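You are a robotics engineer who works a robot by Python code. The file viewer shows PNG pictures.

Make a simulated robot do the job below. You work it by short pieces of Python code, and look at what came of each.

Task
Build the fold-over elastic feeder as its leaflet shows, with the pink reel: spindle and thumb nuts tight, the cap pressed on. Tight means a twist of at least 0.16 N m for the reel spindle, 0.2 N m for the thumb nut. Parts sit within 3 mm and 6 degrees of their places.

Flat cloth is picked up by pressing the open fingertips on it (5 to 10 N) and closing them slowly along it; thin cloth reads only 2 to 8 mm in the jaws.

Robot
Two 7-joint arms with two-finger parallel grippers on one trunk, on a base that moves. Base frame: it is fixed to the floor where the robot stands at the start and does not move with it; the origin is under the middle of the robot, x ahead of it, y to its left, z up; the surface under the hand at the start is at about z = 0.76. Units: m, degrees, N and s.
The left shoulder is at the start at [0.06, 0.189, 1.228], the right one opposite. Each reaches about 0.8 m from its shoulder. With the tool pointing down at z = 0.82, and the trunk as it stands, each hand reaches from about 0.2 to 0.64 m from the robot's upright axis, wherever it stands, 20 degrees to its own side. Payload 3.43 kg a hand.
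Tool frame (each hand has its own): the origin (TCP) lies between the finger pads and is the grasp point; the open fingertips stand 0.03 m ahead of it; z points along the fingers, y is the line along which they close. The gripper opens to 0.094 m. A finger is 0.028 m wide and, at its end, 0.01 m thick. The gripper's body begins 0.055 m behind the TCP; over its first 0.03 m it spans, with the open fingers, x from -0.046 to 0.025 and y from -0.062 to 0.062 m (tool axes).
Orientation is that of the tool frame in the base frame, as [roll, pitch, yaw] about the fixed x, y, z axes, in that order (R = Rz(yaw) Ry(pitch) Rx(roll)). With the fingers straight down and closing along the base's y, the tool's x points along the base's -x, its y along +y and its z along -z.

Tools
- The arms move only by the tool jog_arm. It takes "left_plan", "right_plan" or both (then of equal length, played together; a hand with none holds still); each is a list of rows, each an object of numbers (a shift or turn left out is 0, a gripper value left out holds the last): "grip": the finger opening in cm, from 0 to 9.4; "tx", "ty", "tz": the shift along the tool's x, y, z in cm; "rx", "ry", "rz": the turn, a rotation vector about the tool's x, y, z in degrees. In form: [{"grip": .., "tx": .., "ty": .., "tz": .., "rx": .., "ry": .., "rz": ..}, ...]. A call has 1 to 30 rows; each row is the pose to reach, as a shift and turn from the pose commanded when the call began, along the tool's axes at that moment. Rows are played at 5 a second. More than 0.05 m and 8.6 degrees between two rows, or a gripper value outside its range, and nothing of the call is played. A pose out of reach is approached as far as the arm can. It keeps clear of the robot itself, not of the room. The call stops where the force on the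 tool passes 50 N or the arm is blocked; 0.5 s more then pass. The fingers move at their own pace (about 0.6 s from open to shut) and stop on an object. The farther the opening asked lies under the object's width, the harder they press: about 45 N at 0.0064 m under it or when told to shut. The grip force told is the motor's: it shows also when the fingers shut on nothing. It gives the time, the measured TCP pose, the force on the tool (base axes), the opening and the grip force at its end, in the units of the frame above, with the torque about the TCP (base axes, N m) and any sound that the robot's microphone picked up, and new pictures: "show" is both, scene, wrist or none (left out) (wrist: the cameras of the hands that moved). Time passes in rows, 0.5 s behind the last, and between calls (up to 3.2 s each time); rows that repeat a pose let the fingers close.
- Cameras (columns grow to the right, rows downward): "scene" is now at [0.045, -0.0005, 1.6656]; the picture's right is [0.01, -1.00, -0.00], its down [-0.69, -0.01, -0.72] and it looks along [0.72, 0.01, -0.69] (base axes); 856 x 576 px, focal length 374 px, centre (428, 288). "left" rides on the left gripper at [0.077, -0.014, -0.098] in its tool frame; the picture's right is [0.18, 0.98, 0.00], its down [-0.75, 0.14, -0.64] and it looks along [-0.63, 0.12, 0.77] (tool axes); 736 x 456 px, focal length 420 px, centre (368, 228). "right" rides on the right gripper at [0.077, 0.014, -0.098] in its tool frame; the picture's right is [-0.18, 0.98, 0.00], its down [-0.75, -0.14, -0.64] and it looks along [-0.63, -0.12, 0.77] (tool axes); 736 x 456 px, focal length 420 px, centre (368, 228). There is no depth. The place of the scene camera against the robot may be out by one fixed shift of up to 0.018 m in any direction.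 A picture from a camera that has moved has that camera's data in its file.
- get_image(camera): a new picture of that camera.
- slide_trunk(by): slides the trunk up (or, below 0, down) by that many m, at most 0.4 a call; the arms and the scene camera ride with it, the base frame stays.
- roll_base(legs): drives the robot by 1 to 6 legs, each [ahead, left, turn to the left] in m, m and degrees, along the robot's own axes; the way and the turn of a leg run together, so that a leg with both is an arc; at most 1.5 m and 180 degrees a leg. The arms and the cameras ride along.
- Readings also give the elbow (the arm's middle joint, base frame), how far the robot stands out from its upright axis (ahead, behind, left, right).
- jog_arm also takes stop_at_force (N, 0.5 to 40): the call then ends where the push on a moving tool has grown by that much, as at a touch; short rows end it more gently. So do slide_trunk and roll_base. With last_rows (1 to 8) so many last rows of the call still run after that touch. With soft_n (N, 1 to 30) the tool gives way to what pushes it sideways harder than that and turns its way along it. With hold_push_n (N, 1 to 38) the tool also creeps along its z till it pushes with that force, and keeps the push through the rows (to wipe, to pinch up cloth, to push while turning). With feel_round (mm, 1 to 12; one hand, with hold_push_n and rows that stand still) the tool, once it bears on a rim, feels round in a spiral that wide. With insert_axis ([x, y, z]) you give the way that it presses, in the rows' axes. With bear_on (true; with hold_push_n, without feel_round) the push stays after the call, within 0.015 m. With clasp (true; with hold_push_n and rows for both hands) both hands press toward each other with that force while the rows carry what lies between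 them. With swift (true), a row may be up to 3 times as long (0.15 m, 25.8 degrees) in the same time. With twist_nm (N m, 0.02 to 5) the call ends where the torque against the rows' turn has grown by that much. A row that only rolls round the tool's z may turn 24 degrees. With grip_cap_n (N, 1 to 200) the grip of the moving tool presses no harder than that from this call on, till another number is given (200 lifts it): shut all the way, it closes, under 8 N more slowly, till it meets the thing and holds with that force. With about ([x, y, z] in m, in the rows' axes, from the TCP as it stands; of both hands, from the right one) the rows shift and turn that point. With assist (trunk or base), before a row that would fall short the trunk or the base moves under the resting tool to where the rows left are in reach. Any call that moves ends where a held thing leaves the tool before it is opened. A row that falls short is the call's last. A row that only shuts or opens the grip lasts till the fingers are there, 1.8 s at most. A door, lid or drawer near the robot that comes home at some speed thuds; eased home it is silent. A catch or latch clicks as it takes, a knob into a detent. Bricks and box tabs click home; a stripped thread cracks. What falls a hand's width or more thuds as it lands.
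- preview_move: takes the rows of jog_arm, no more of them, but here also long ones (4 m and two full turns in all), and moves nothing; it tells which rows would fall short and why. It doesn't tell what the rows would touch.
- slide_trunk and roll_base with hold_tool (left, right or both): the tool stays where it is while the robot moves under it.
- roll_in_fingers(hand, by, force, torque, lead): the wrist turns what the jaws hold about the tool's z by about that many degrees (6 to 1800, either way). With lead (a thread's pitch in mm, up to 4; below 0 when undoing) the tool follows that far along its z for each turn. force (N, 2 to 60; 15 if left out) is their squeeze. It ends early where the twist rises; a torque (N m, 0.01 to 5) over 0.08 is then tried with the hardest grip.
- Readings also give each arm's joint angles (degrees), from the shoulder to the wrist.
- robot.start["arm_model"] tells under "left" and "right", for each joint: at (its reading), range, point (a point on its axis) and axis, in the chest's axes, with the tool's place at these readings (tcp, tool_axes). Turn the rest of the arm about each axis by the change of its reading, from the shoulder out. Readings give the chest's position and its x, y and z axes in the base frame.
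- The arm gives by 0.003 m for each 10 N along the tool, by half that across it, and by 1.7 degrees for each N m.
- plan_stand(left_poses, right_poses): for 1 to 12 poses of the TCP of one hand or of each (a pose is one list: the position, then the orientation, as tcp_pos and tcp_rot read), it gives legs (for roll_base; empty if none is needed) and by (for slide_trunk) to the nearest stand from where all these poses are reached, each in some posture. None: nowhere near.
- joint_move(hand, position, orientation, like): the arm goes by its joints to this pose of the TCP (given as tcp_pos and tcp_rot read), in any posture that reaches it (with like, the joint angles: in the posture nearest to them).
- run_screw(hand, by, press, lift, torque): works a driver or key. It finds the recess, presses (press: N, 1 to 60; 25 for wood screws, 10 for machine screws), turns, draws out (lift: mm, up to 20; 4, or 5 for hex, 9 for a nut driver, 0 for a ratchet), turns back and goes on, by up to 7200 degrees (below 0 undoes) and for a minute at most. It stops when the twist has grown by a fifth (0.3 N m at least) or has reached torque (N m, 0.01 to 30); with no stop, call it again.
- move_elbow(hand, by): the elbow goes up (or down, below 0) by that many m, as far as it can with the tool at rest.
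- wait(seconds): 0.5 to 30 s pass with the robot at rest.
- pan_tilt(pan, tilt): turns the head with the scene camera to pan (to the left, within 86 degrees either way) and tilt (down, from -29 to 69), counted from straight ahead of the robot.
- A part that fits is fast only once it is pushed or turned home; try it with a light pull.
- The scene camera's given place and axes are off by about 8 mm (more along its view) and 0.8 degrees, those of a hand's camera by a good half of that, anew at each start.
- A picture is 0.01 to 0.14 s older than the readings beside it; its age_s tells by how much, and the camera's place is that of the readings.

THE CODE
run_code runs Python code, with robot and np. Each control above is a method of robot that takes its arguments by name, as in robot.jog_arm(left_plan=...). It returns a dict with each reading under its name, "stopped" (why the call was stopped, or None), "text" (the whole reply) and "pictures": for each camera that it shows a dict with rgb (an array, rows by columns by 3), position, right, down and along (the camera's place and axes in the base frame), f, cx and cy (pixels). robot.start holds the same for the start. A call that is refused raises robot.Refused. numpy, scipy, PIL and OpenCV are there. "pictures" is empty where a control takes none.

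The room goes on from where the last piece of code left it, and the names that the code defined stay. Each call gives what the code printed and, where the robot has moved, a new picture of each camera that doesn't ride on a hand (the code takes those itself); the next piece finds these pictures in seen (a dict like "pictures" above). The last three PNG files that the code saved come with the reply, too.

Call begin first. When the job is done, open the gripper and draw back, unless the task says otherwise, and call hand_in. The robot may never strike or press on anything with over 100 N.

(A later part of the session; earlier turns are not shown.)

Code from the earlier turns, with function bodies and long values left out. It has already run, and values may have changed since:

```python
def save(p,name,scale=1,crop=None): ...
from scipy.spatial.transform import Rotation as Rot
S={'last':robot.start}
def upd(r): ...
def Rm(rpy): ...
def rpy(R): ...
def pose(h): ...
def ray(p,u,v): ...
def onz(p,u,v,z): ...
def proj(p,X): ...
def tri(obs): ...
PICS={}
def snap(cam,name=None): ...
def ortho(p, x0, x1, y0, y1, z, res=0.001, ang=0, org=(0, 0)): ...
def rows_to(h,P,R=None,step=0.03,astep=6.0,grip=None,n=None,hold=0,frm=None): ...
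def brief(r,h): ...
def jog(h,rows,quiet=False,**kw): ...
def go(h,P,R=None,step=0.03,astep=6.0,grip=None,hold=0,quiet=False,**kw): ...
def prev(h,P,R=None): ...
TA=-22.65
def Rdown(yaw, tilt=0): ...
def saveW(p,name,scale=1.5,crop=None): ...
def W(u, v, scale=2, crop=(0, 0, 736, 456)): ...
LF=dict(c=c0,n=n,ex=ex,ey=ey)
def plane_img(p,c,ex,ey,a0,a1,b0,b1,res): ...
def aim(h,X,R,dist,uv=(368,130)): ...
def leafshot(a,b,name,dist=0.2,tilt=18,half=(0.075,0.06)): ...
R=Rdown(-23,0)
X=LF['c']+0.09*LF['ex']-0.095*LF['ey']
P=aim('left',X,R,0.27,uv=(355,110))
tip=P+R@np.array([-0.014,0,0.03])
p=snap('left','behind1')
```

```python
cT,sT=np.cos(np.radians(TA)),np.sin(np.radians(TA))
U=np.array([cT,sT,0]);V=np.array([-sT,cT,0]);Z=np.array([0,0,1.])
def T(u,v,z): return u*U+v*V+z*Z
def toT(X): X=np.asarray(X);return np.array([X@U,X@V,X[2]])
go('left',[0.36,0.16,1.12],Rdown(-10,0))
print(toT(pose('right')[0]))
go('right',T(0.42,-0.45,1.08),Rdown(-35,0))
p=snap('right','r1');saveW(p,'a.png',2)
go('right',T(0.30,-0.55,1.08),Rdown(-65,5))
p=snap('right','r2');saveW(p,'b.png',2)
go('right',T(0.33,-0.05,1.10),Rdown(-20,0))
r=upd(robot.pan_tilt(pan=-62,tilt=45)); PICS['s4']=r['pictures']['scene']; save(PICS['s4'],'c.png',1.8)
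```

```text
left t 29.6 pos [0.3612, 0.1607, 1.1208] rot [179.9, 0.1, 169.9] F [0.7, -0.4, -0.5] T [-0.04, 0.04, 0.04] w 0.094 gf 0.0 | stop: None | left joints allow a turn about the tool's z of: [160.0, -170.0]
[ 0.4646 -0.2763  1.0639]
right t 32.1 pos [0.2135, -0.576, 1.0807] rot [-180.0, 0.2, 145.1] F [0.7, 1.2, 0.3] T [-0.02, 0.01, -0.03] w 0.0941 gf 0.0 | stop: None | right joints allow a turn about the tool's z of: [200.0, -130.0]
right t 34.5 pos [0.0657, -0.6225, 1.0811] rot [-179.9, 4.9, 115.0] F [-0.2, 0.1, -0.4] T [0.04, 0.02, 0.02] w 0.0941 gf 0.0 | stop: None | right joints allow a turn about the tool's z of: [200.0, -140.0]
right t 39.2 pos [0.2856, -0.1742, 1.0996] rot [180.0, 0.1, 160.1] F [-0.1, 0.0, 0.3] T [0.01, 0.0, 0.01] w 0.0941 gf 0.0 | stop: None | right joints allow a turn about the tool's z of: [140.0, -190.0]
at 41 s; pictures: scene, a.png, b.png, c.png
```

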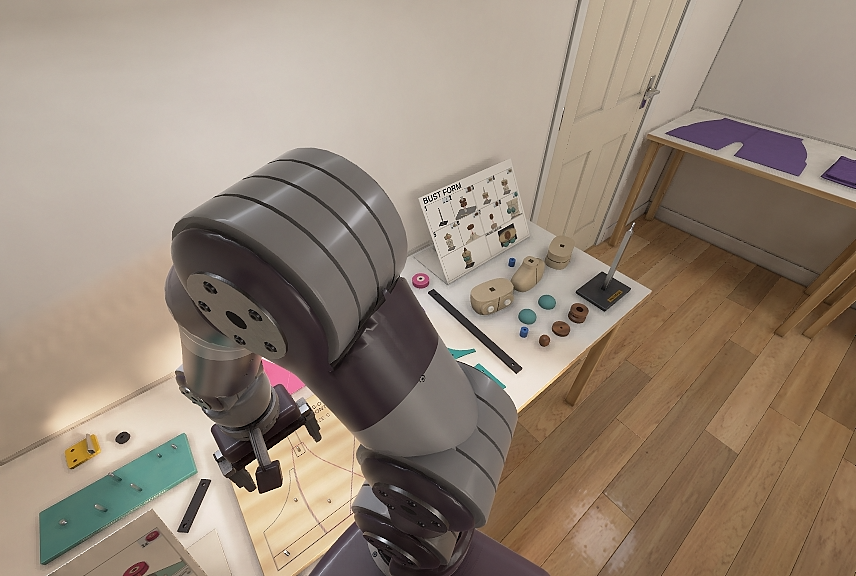

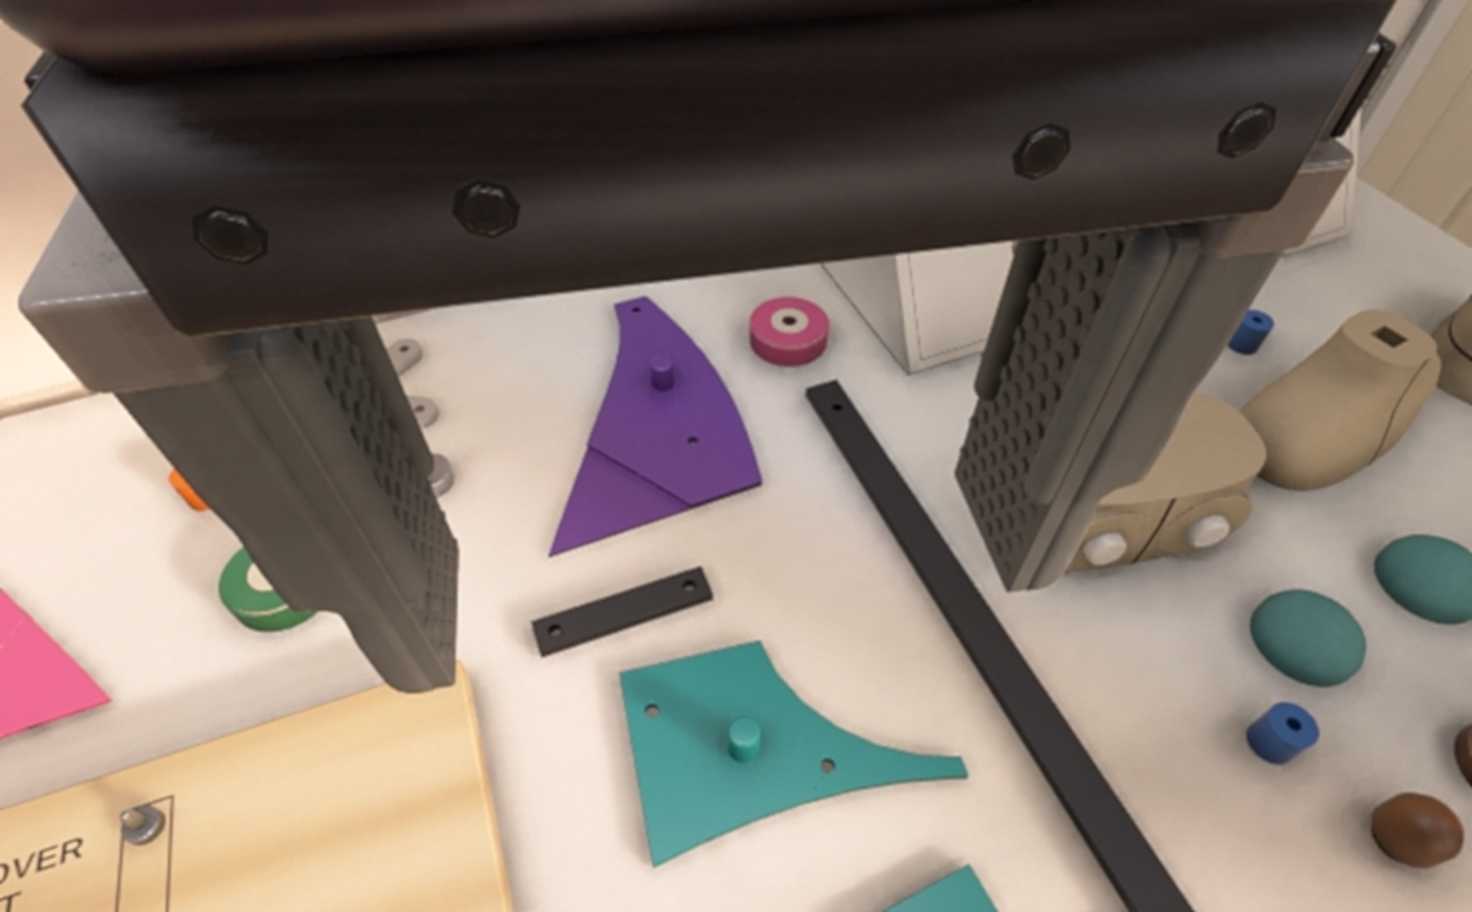

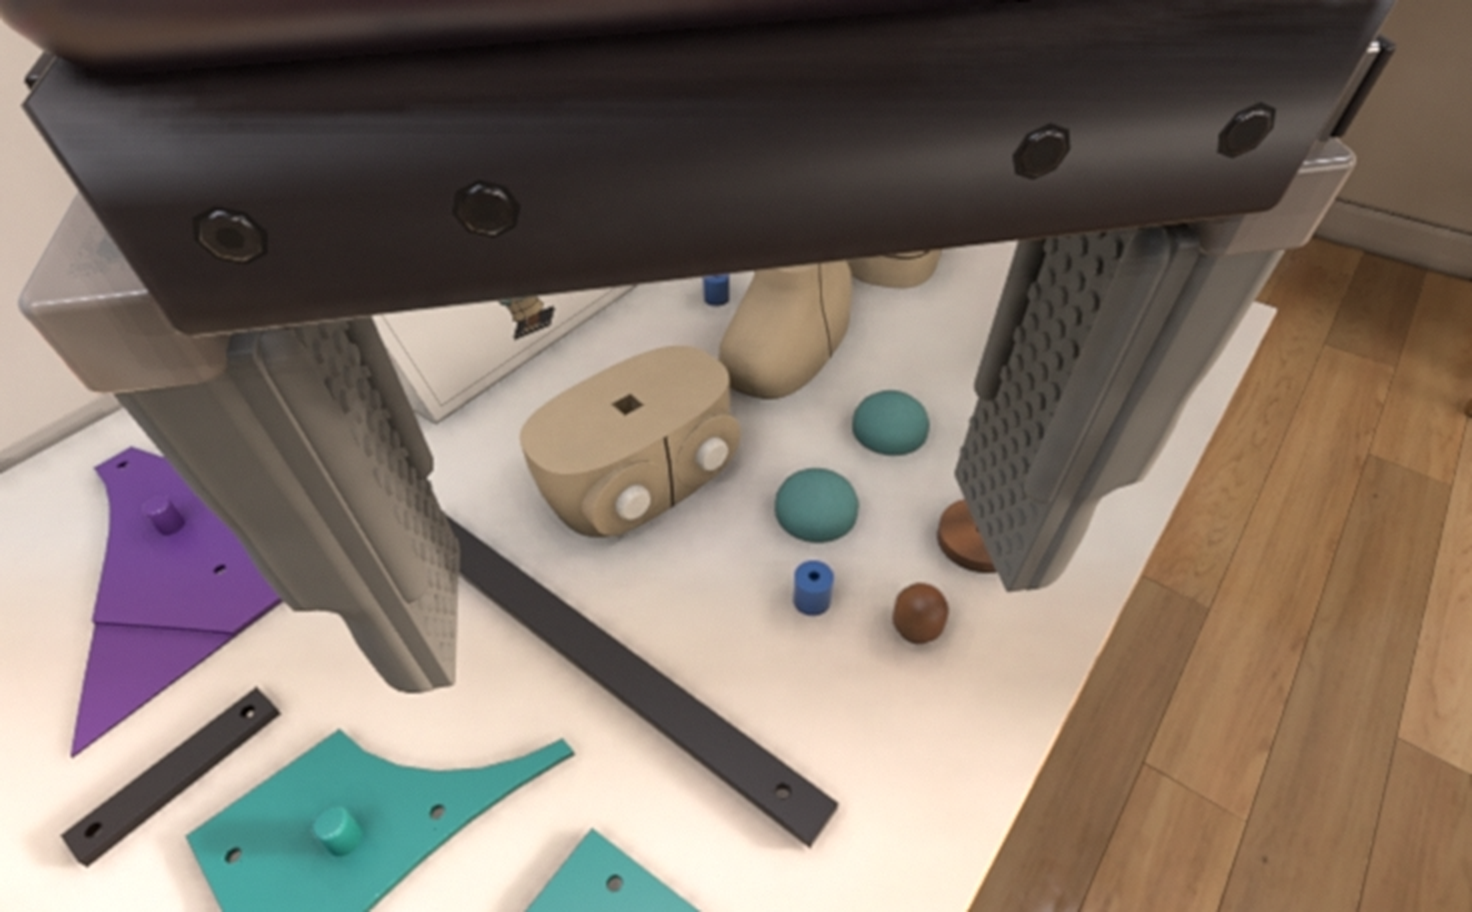

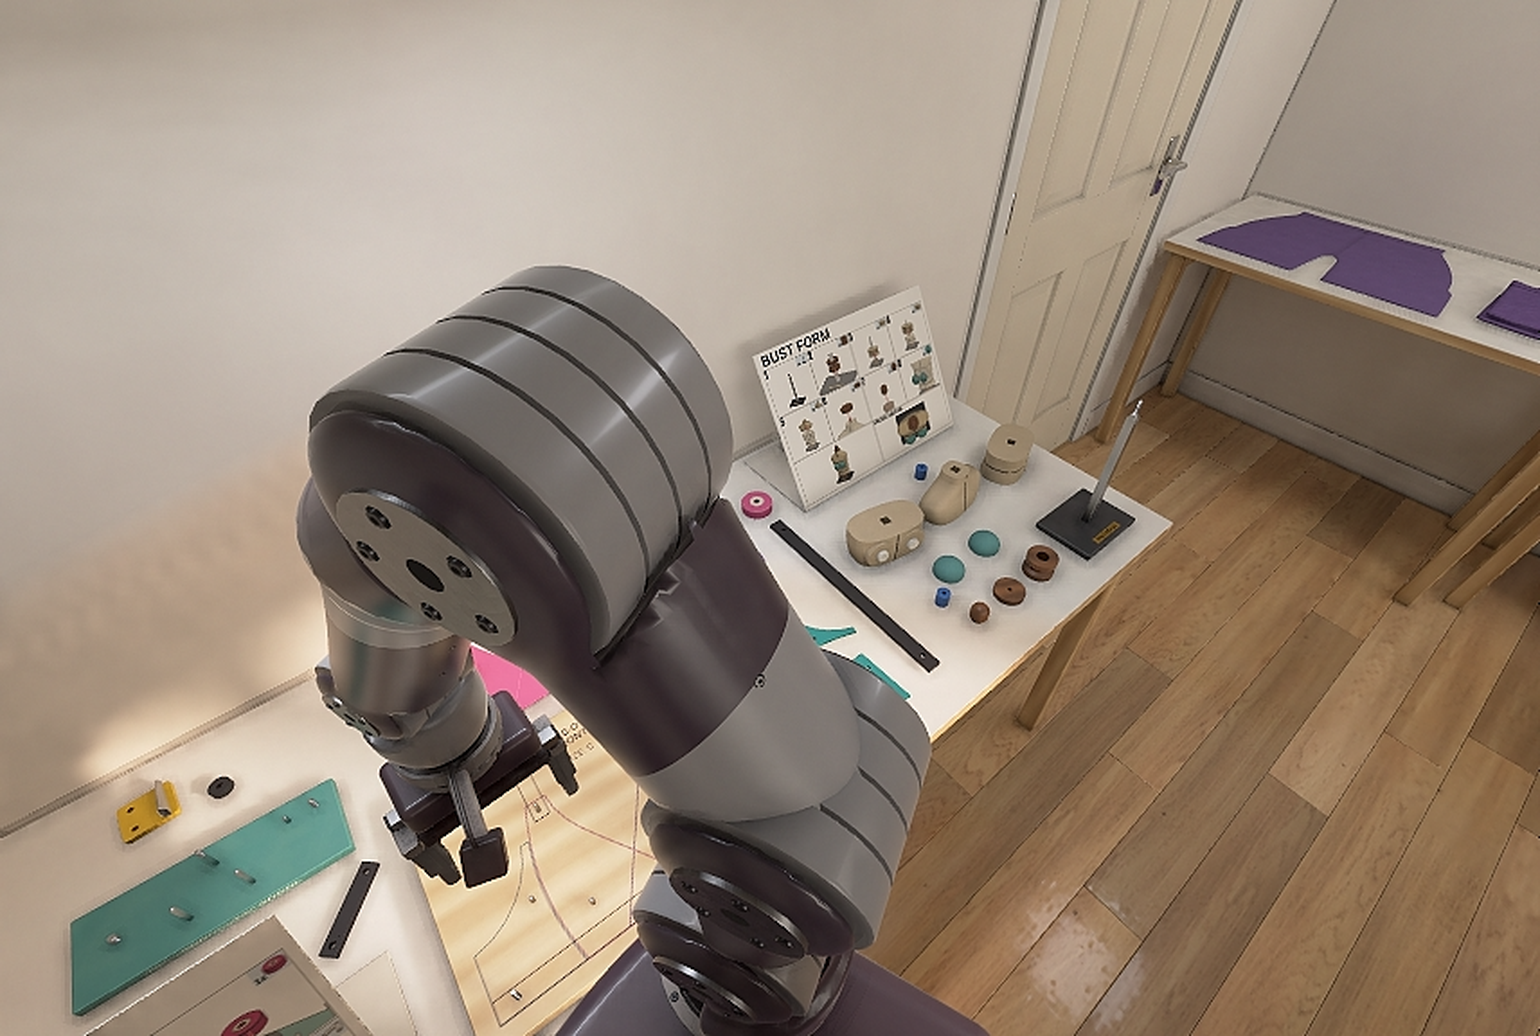

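```python
go('right',T(0.52,-0.33,1.03),Rdown(-30,0))
p=snap('right','r3');saveW(p,'a.png',2)
go('right',T(0.55,-0.10,1.05),Rdown(10,0))
go('right',T(0.53,-0.02,1.05),Rdown(60,0))
p=snap('right','r4');saveW(p,'b.png',2)
r=upd(robot.pan_tilt(pan=-62,tilt=45)); PICS['s5']=r['pictures']['scene']
```

```text
right t 44.4 pos [0.3508, -0.5051, 1.0312] rot [179.9, 0.0, 150.1] F [-0.2, 0.9, -0.6] T [-0.01, -0.01, -0.03] w 0.0941 gf 0.1 | stop: None | right joints allow a turn about the tool's z of: [190.0, -150.0]
right t 46.5 pos [0.47, -0.3039, 1.0468] rot [-179.7, -0.3, -170.2] F [-0.6, -0.3, 0.7] T [0.04, -0.03, 0.03] w 0.0941 gf 0.0 | stop: None | right joints allow a turn about the tool's z of: [190.0, -140.0]
right t 49.4 pos [0.4809, -0.2236, 1.0521] rot [179.8, 0.2, -120.1] F [0.2, 0.2, 0.5] T [-0.02, 0.01, -0.02] w 0.0941 gf 0.0 | stop: None | right joints allow a turn about the tool's z of: [230.0, -100.0]
at 50 s; pictures: scene, a.png, b.png
```

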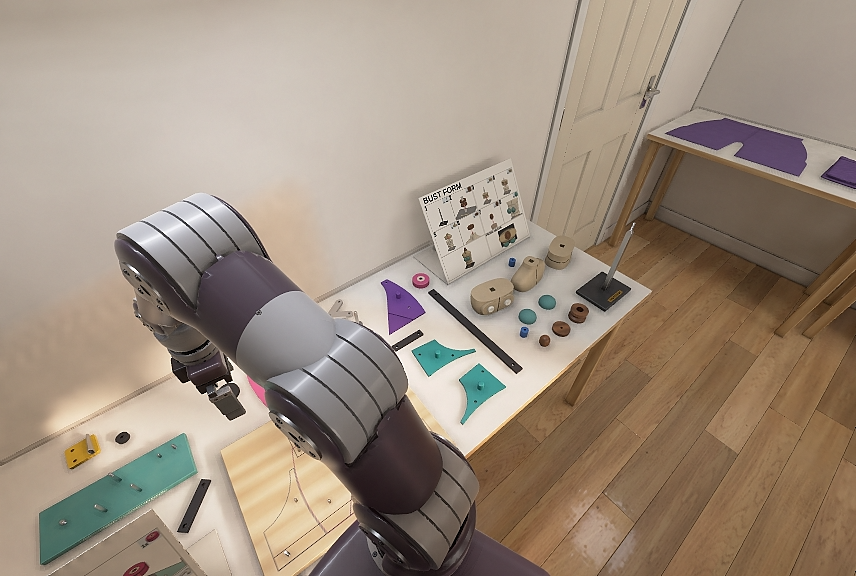

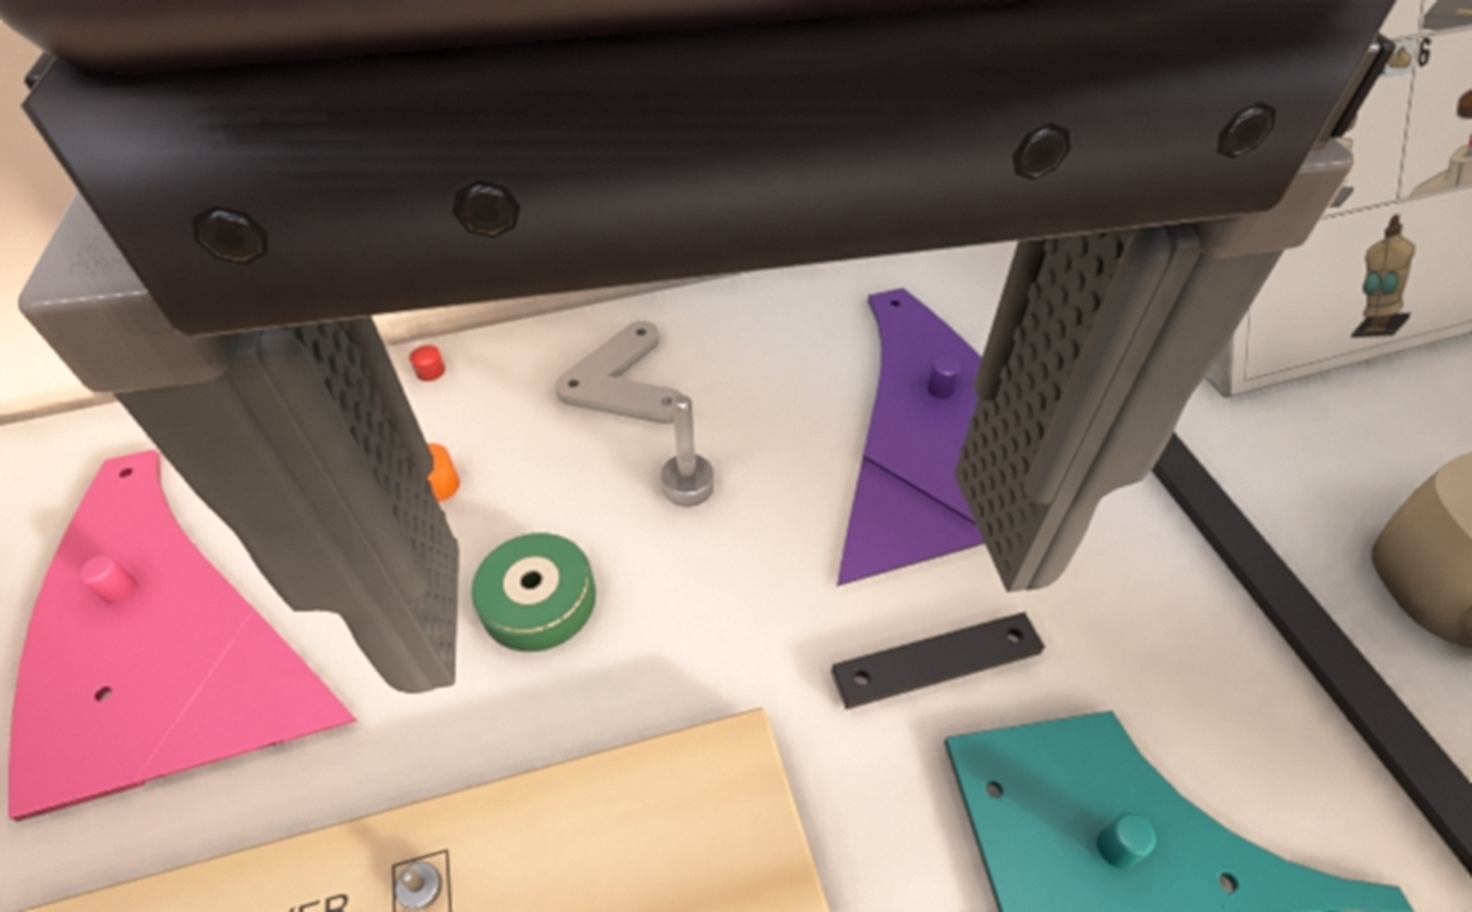

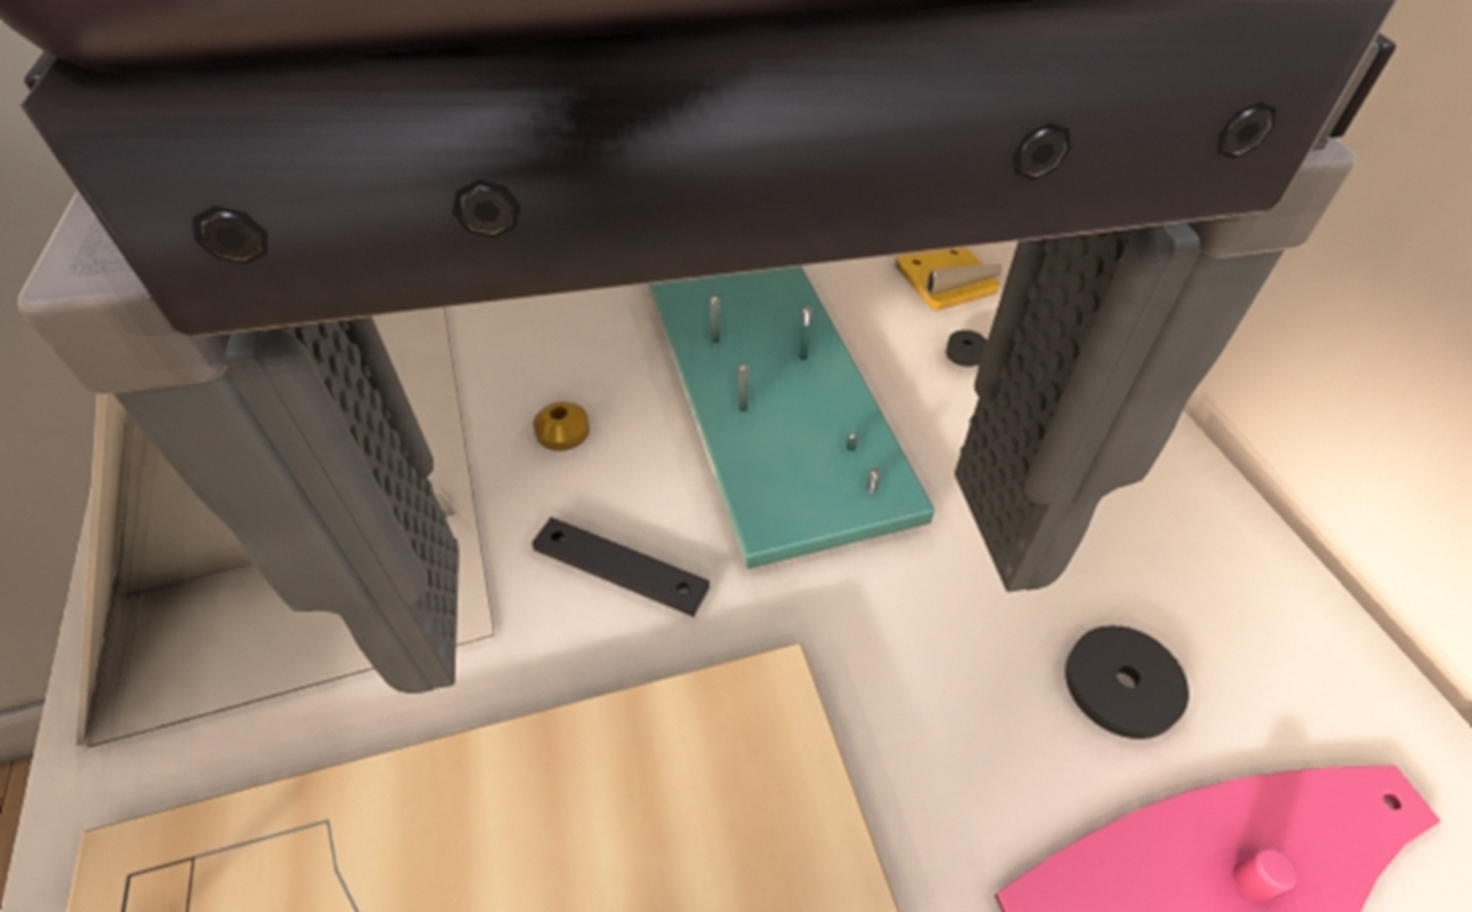

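```python
go('right',T(0.54,0.02,1.02),Rdown(62,17))
p=snap('right','r5');saveW(p,'b.png',2)
print(S['last']['text'])
```

```text
right t 52.4 pos [0.5078, -0.1883, 1.0197] rot [-179.7, 17.2, -117.9] F [-1.0, 0.1, 0.6] T [0.0, 0.03, 0.0] w 0.0941 gf 0.1 | stop: None | right joints allow a turn about the tool's z of: [270.0, -80.0]
t: 52.4
left_tcp_pos: [0.3606, 0.1612, 1.1201]
left_tcp_rot: [179.9, 0.1, 169.9]
left_wrist_force: [0.0, 0.0, -0.2]
left_torque: [0.0, -0.04, -0.01]
left_gripper_width: 0.094
left_grasp_force: 0.0
left_joint angles: [-5.3, 21.3, -14.8, 136.8, -0.2, 36.5, -4.8]
left_elbow: [0.1708, 0.1769, 1.5227]
right_tcp_pos: [0.5078, -0.1883, 1.0197]
right_tcp_rot: [-179.7, 17.2, -117.9]
right_wrist_force: [-1.0, 0.1, 0.6]
right_torque: [0.0, 0.03, 0.0]
right_gripper_width: 0.0941
right_grasp_force: 0.1
right_joint angles: [7.3, 30.7, 25.9, 87.2, 30.0, 33.4, -94.3]
right_elbow: [0.2902, -0.2188, 1.4132]
right joints allow a turn about the tool's z of: [270.0, -80.0]
trunk travel left (down, up): [-0.789, 0.201]
robot x, y, heading: [-0.0008, -0.0012, 0.2]
stands out: [0.569, 0.23, 0.26, 0.302]
chest position: [0.0014, -0.0011, 1.2192]
chest axes: [[1.0, 0.0, -0.0016], [0.0, 1.0, 0.0002], [0.0016, -0.0002, 1.0]]
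head pan, tilt: [-62.1, 44.9]
at 52 s; pictures: scene, b.png
```

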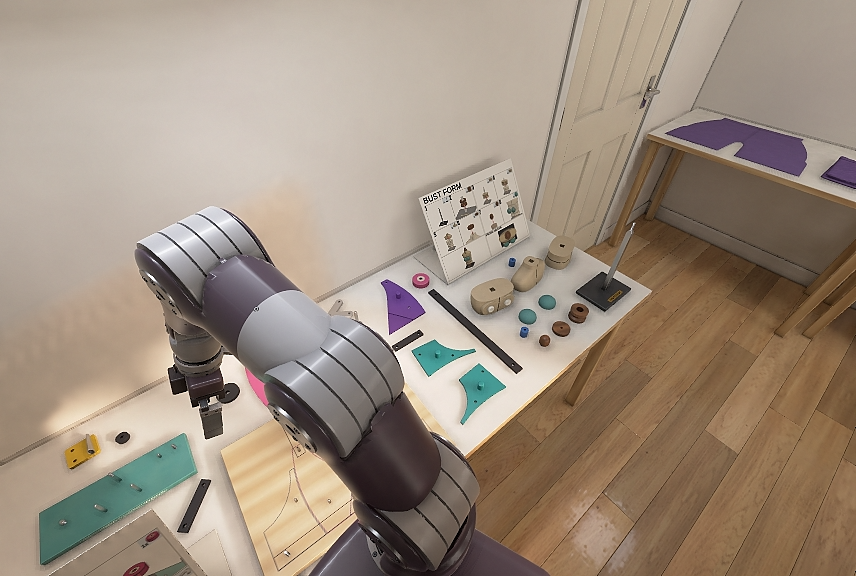

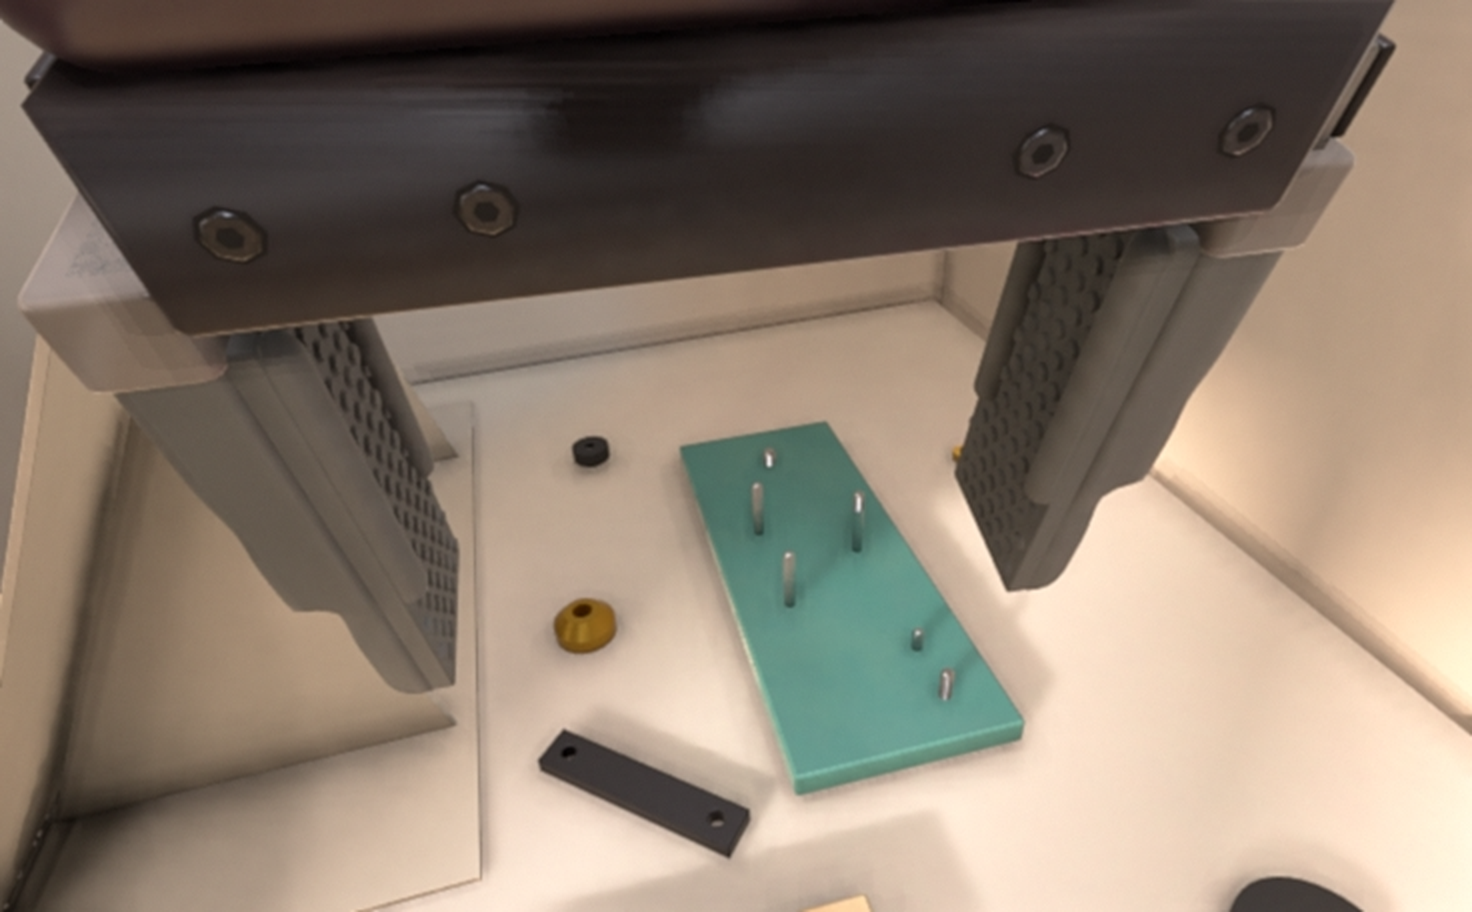

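```python
def tt(name,*obs):
    X,e=tri([(PICS[k],*W(u,v)) for k,u,v in obs]);print(name,'base',X,'T',toT(X),np.array(e).tolist());return X
def oz(name,k,u,v,z):
    X=onz(PICS[k],*W(u,v),z);print(name,'base',X,'T',toT(X));return X
tt('cone hole',('r4',558,413),('r5',582,610))
tt('plate FR top',('r4',748,559),('r5',797,779))
tt('plate BR top',('r4',932,513),('r5',1023,721))
tt('plate FL top',('behind1',650,424),('r5',681,447))
tt('plate BL top',('behind1',686,307),('r5',827,422))
tt('stud',('behind1',724,358),('r5',769,451))
tt('postL top',('behind1',820,378),('r5',757,484),('r4',714,298))
tt('postL base',('behind1',818,412),('r5',759,531),('r4',716,340))
tt('postR top',('behind1',919,393),('r5',789,553),('r4',743,366))
tt('postB top',('behind1',880,324),('r5',859,493),('r4',807,308))
tt('pin top',('behind1',992,366),('r5',918,631),('r4',852,434))
tt('stud2 top',('behind1',1042,368),('r5',949,671),('r4',875,471))
tt('strip hole',('r3',862,678),('r1',556,629),('r2',93,830))
tt('strip hole2',('r3',1015,635),('r1',689,586),('r2',249,711))
tt('blue1 top',('r1',1294,723),('r2',814,576))
tt('purple hole',('r1',636,310),('r2',122,464),('r3',895,303))
tt('purple tip',('r1',550,555),('r2',73,756),('r3',839,584))
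tt('bridge hole',('r1',404,349),('r3',641,331))
oz('nut2','r5',591,445,0.77)
oz('nut1','r4',968,342,0.77)
oz('disc','r4',1128,676,0.765)
oz('folder','r4',950,275,0.765)
oz('spindle','r3',688,484,0.765)
oz('cap','r3',427,355,0.775)
oz('pink','r1',790,321,0.78)
oz('blue2','r1',1256,319,0.785)
oz('leaf foot BR','r5',481,878,0.762)
oz('leaf foot BL','r5',471,402,0.762)
oz('corner','r5',936,301,0.76)
print(toT(LF['c']+0.19*LF['ex']+0.167*LF['ey']),toT(LF['c']-0.235*LF['ex']+0.16*LF['ey']))
```

```text
cone hole base [0.5689 0.0341 0.7935] T [0.5119 0.2506 0.7935] [[-0.3, 0.2], [0.3, -0.2]]
plate FR top base [ 0.5756 -0.1243  0.8178] T [0.579  0.107  0.8178] [[-0.3, 0.1], [0.3, -0.1]]
plate BR top base [ 0.6567 -0.1643  0.8231] T [0.6693 0.1012 0.8231] [[0.3, 0.1], [-0.4, -0.2]]
plate FL top base [0.7049 0.1471 0.7764] T [0.5939 0.4072 0.7764] [[0.4, 3.3], [2.1, -2.5]]
plate BL top base [0.8036 0.1038 0.7758] T [0.7017 0.4053 0.7758] [[0.2, 2.5], [1.5, -2.1]]
stud base [0.7377 0.0885 0.7883] T [0.6467 0.3657 0.7883] [[0.2, 1.9], [1.2, -1.6]]
postL top base [0.6866 0.0358 0.8136] T [0.6198 0.2974 0.8136] [[0.2, 1.9], [0.7, -1.7], [0.7, -0.0]]
postL base base [0.6859 0.0352 0.7794] T [0.6194 0.2966 0.7794] [[0.3, 2.7], [0.7, -2.2], [1.2, -0.1]]
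postR top base [ 0.6607 -0.0215  0.8133] T [0.618  0.2346 0.8133] [[0.2, 1.7], [0.7, -1.6], [0.6, -0.1]]
postB top base [ 0.7181 -0.0136  0.8187] T [0.668  0.264  0.8187] [[0.2, 2.3], [0.8, -1.6], [0.8, -0.6]]
pin top base [ 0.6868 -0.0863  0.7906] T [0.667  0.1848 0.7906] [[0.2, 1.5], [0.7, -1.4], [0.5, -0.2]]
stud2 top base [ 0.6741 -0.1154  0.7953] T [0.6666 0.1531 0.7953] [[0.2, 1.4], [0.8, -1.9], [0.4, 0.2]]
strip hole base [ 0.3866 -0.6118  0.7628] T [ 0.5923 -0.4157  0.7628] [[-0.3, 2.6], [-1.2, -0.6], [1.5, -2.7]]
strip hole2 base [ 0.3542 -0.6834  0.762 ] T [ 0.5901 -0.4943  0.762 ] [[0.2, 2.2], [-2.0, -0.1], [1.5, -2.6]]
blue1 top base [ 0.0781 -0.8344  0.7747] T [ 0.3934 -0.7399  0.7747] [[-0.7, 0.9], [0.1, -1.0]]
purple hole base [ 0.5597 -0.8231  0.7613] T [ 0.8335 -0.5441  0.7613] [[-1.5, -0.4], [1.0, -1.4], [0.3, 1.5]]
purple tip base [ 0.4312 -0.6417  0.7571] T [ 0.6451 -0.4261  0.7571] [[-1.8, -0.4], [1.8, -2.2], [0.2, 1.8]]
bridge hole base [ 0.6372 -0.6704  0.7713] T [ 0.8462 -0.3733  0.7713] [[0.0, -0.6], [-0.0, 0.6]]
nut2 base [0.6692 0.2058 0.77  ] T [0.5383 0.4476 0.77  ]
nut1 base [ 0.8192 -0.0683  0.77  ] T [0.7823 0.2524 0.77  ]
disc base [ 0.6943 -0.2707  0.765 ] T [0.745  0.0175 0.765 ]
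folder base [ 0.8709 -0.0108  0.765 ] T [0.8079 0.3254 0.765 ]
spindle base [ 0.5251 -0.6186  0.765 ] T [ 0.7228 -0.3687  0.765 ]
cap base [ 0.7003 -0.5558  0.775 ] T [ 0.8603 -0.2432  0.775 ]
pink base [ 0.4556 -0.8781  0.78  ] T [ 0.7586 -0.6349  0.78  ]
blue2 base [ 0.216  -1.1074  0.785 ] T [ 0.6258 -0.9388  0.785 ]
leaf foot BR base [ 0.4719 -0.0453  0.762 ] T [0.4529 0.1399 0.762 ]
leaf foot BL base [0.6342 0.3444 0.762 ] T [0.4527 0.5621 0.762 ]
corner base [1.0613 0.2199 0.76  ] T [0.8948 0.6117 0.76  ]
[0.4139 0.1271 1.0353] [0.4193 0.5521 1.0293]
at 52 s; pictures: none, as the robot has not moved
```

```python
go('right',T(0.40,-0.25,1.02),Rdown(60,0))
go('right',T(0.30,-0.42,1.00),Rdown(105,0))
p=snap('right','r6');saveW(p,'a.png',2)
print(S['last']['right_joint angles'])
for nm,P in dict(cap=T(0.86,-0.243,0.79),stud=T(0.647,0.366,0.80),folder=T(0.808,0.325,0.79),nut2=T(0.538,0.448,0.79),pink=T(0.759,-0.635,0.79),blue2=T(0.626,-0.939,0.79)).items():
    for h in ('left','right'):
        r=robot.plan_stand(**{h+'_poses':[list(map(float,P))+list(map(float,rpy(Rdown(TA))))]})
        print(nm,h,r['text'])
```

```text
right t 55.5 pos [0.2729, -0.3857, 1.0205] rot [179.9, 0.1, -119.8] F [-0.4, 0.7, 0.4] T [0.0, -0.01, -0.01] w 0.0941 gf 0.1 | stop: None | right joints allow a turn about the tool's z of: [270.0, -70.0]
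right t 60.4 pos [0.1253, -0.4934, 1.0011] rot [178.5, -0.4, -78.3] F [-0.5, -0.4, -0.4] T [0.01, 0.01, 0.01] w 0.0941 gf 0.1 | stop: None | right hand out of reach, approached as far as the arm can: row 8 (row 8: joint 7 at its end (1 is at the shoulder); short by 0.015 m and 3.0 degrees) ; right joints allow a turn about the tool's z of: [340.0, 0.0]
[77.1, 30.4, 7.8, 126.8, -5.9, 14.7, -173.1]
cap left legs: [[0.075, -0.375, 0.0], [0.0, 0.0, -60.0]]
by: -0.2
cap right legs: [[0.225, -0.225, 0.0], [0.0, 0.0, -15.0]]
by: -0.2
stud left legs: [[0.225, 0.0, 0.0], [0.0, 0.0, -15.0]]
by: 0.0
stud right legs: [[0.15, 0.225, 0.0], [0.0, 0.0, 30.0]]
by: -0.1
folder left legs: [[0.225, -0.225, 0.0], [0.0, 0.0, -30.0]]
by: -0.2
folder right legs: [[0.15, 0.15, 0.0], [0.0, 0.0, 60.0]]
by: -0.1
nut2 left legs: [[0.15, 0.0, 0.0]]
by: -0.1
nut2 right legs: [[0.15, 0.15, 0.0], [0.0, 0.0, 30.0]]
by: 0.0
pink left legs: [[0.0, -0.75, 0.0], [0.0, 0.0, -15.0]]
by: -0.1
pink right legs: [[0.15, -0.3, 0.0]]
by: -0.1
blue2 left legs: [[-0.075, -0.825, 0.0], [0.0, 0.0, -30.0]]
by: -0.1
blue2 right legs: [[0.0, -0.525, 0.0]]
by: 0.0
at 60 s; pictures: scene, a.png
```

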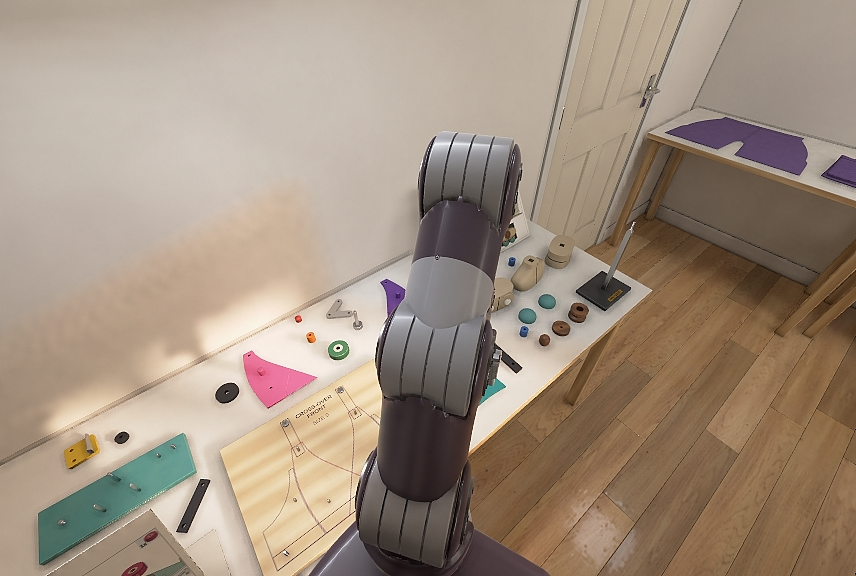

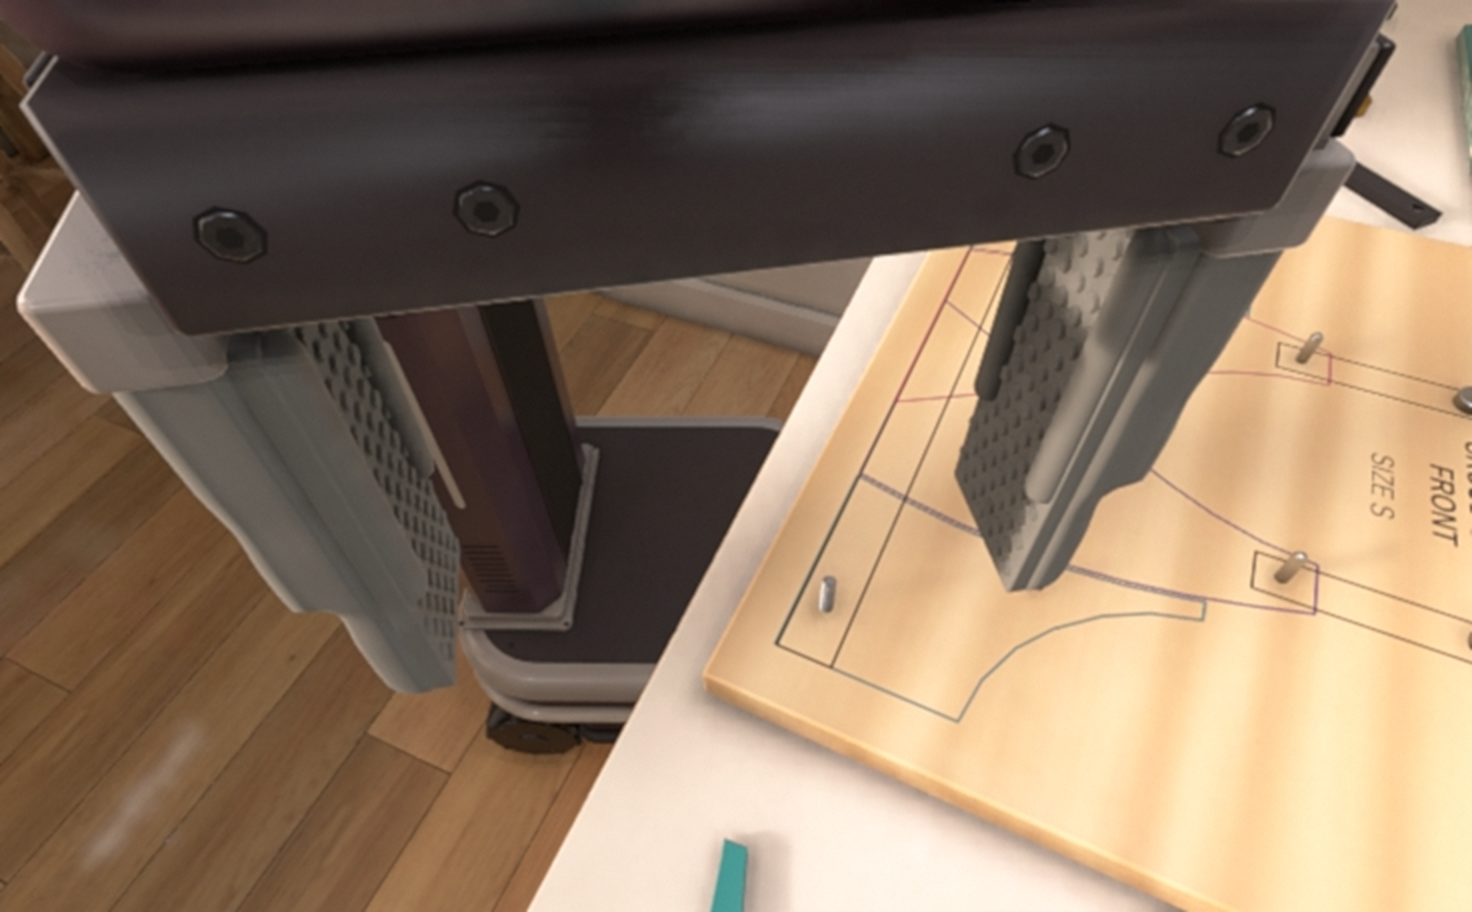

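```python
go('right',T(0.30,-0.42,1.00),Rdown(90,0))
prev('right',T(0.30,-0.36,1.02),Rdown(90,45))
```

```text
right t 61.7 pos [0.1146, -0.5022, 0.9996] rot [180.0, 0.2, -90.1] F [-0.6, -0.3, 0.1] T [-0.03, -0.03, 0.02] w 0.0941 gf 0.1 | stop: None | right joints allow a turn about the tool's z of: [340.0, 0.0]
right hand would fall short: row 8, 9, 10 (row 8: joint 6, 7 at its end (1 is at the shoulder); short by 0.006 m and 5.0 degrees; no clear posture reaches the last pose from here; it does with the base -0.1 m ahead and 0.0 to the left; it does with the tool turned by [0.0, -11.0, -11.0] degrees about the base axes; with assist the robot looks for a place from which the rows are in reach)
at 62 s; pictures: scene
```

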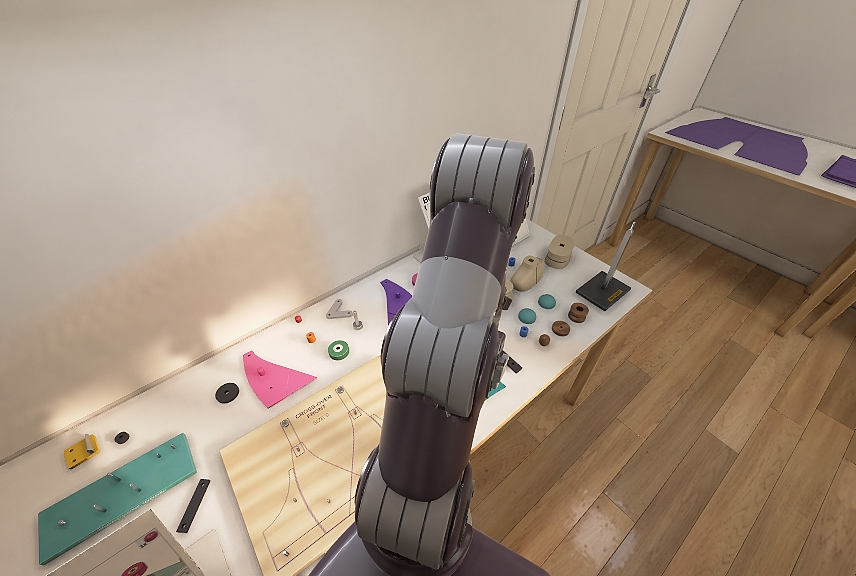

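```python
from scipy.optimize import least_squares
AM=robot.start['arm_model']
def fk_chest(h,q):
    m=AM[h];Rr=np.eye(3);t=np.zeros(3);pts=[]
    for i in range(7):
        ax=np.array(m['axis'][i]);ax=ax/np.linalg.norm(ax);p=np.array(m['point'][i])
        pts.append(Rr@p+t)
        Ri=Rot.from_rotvec(ax*np.radians(q[i]-m['at'][i])).as_matrix()
        t=Rr@(p-Ri@p)+t;Rr=Rr@Ri
    return Rr@np.array(m['tcp'])+t,Rr@np.array(m['tool_axes']).T,np.array(pts)
def chest_now():
    r=S['last'];return np.array(r['chest position']),np.array(r['chest axes']).T
def fk(h,q,chest=None):
    c,Rc=chest or chest_now();p,R,pts=fk_chest(h,q);return c+Rc@p,Rc@R,c+pts@Rc.T
for h in ('left','right'):
    p,R,pts=fk(h,S['last'][h+'_joint angles']);print(p,pose(h)[0],rpy(R),rpy(pose(h)[1]),pts[3],S['last'][h+'_elbow'])
def chest_at(u,v,head,z):
    return T(u,v,z),Rot.from_euler('z',head,degrees=True).as_matrix()
def ik(h,P,R,chest=None,q0=None,margin=2):
    rg=np.array(AM[h]['range']);lo,hi=rg[:,0]+margin,rg[:,1]-margin
    q0=np.clip(np.array(q0 if q0 is not None else S['last'][h+'_joint angles'],float),lo+.1,hi-.1)
    def f(q):
        p,Rq,_=fk(h,q,chest);return np.r_[(p-P)*1000,Rot.from_matrix(R.T@Rq).as_rotvec(degrees=True)*3,(q-q0)*0.002]
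    s=least_squares(f,q0,bounds=(lo,hi),max_nfev=60);e=f(s.x)
    return s.x,np.linalg.norm(e[:3]),np.linalg.norm(e[3:6])/3
prev('right',[0.25,-0.45,0.93],Rdown(80,35))
prev('right',[0.30,-0.40,0.95],Rdown(85,35))
```

```text
[0.3583 0.1612 1.1214] [0.3589 0.1605 1.1208] [179.9018   0.2361 169.8136] [179.8   0.1 169.9] [0.166  0.1789 1.5198] [0.1664, 0.1781, 1.5183]
[ 0.1122 -0.5012  1.0008] [ 0.1146 -0.5022  0.9996] [179.9977   0.1048 -90.106 ] [-180.     0.2  -90.1] [ 0.0936 -0.3948  1.4561] [0.0939, -0.3965, 1.4564]
every row is in reach
every row is in reach
at 62 s; pictures: scene
```

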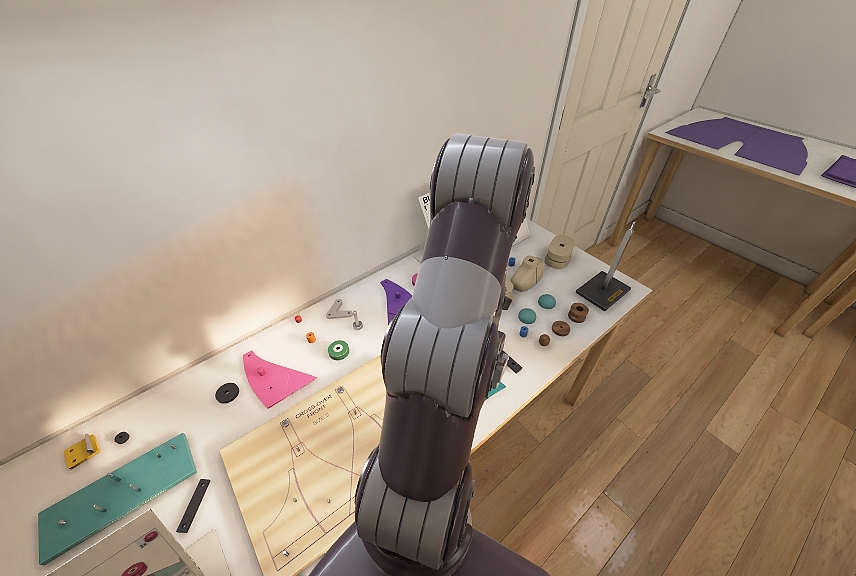

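```python
go('right',[0.28,-0.45,0.97],Rdown(85,35))
p=snap('right','r7');saveW(p,'a.png',2)
prev('right',[0.33,-0.35,0.97],Rdown(110,45))
go('right',[0.33,-0.35,0.97],Rdown(105,50))
p=snap('right','r8');saveW(p,'b.png',2)
```

```text
right t 63.4 pos [0.2728, -0.4514, 0.971] rot [-180.0, 33.4, -94.5] F [0.1, 0.1, -0.9] T [-0.02, -0.01, 0.0] w 0.0941 gf 0.0 | stop: None | right hand out of reach, approached as far as the arm can: row 6 (row 6: joint 6 at its end (1 is at the shoulder); short by 0.009 m and 2.0 degrees) ; right joints allow a turn about the tool's z of: [330.0, 0.0]
right hand would fall short: row 1, 2, 3, 4, 5, 6, 7, 8, 9, 10 (row 1: joint 6 at its end (1 is at the shoulder); short by 0.012 m and 3.0 degrees; another posture of the arm reaches the last pose; with assist the robot looks for a place from which the rows are in reach)
right t 63.8 pos [0.273, -0.4522, 0.9709] rot [-179.9, 33.4, -94.5] F [0.3, 0.7, 0.4] T [-0.01, 0.01, 0.02] w 0.0941 gf 0.1 | stop: None | right hand out of reach, approached as far as the arm can: row 1 (row 1: joint 6 at its end (1 is at the shoulder); short by 0.023 m and 5.0 degrees) ; right joints allow a turn about the tool's z of: [330.0, 0.0]
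at 64 s; pictures: scene, a.png, b.png
```

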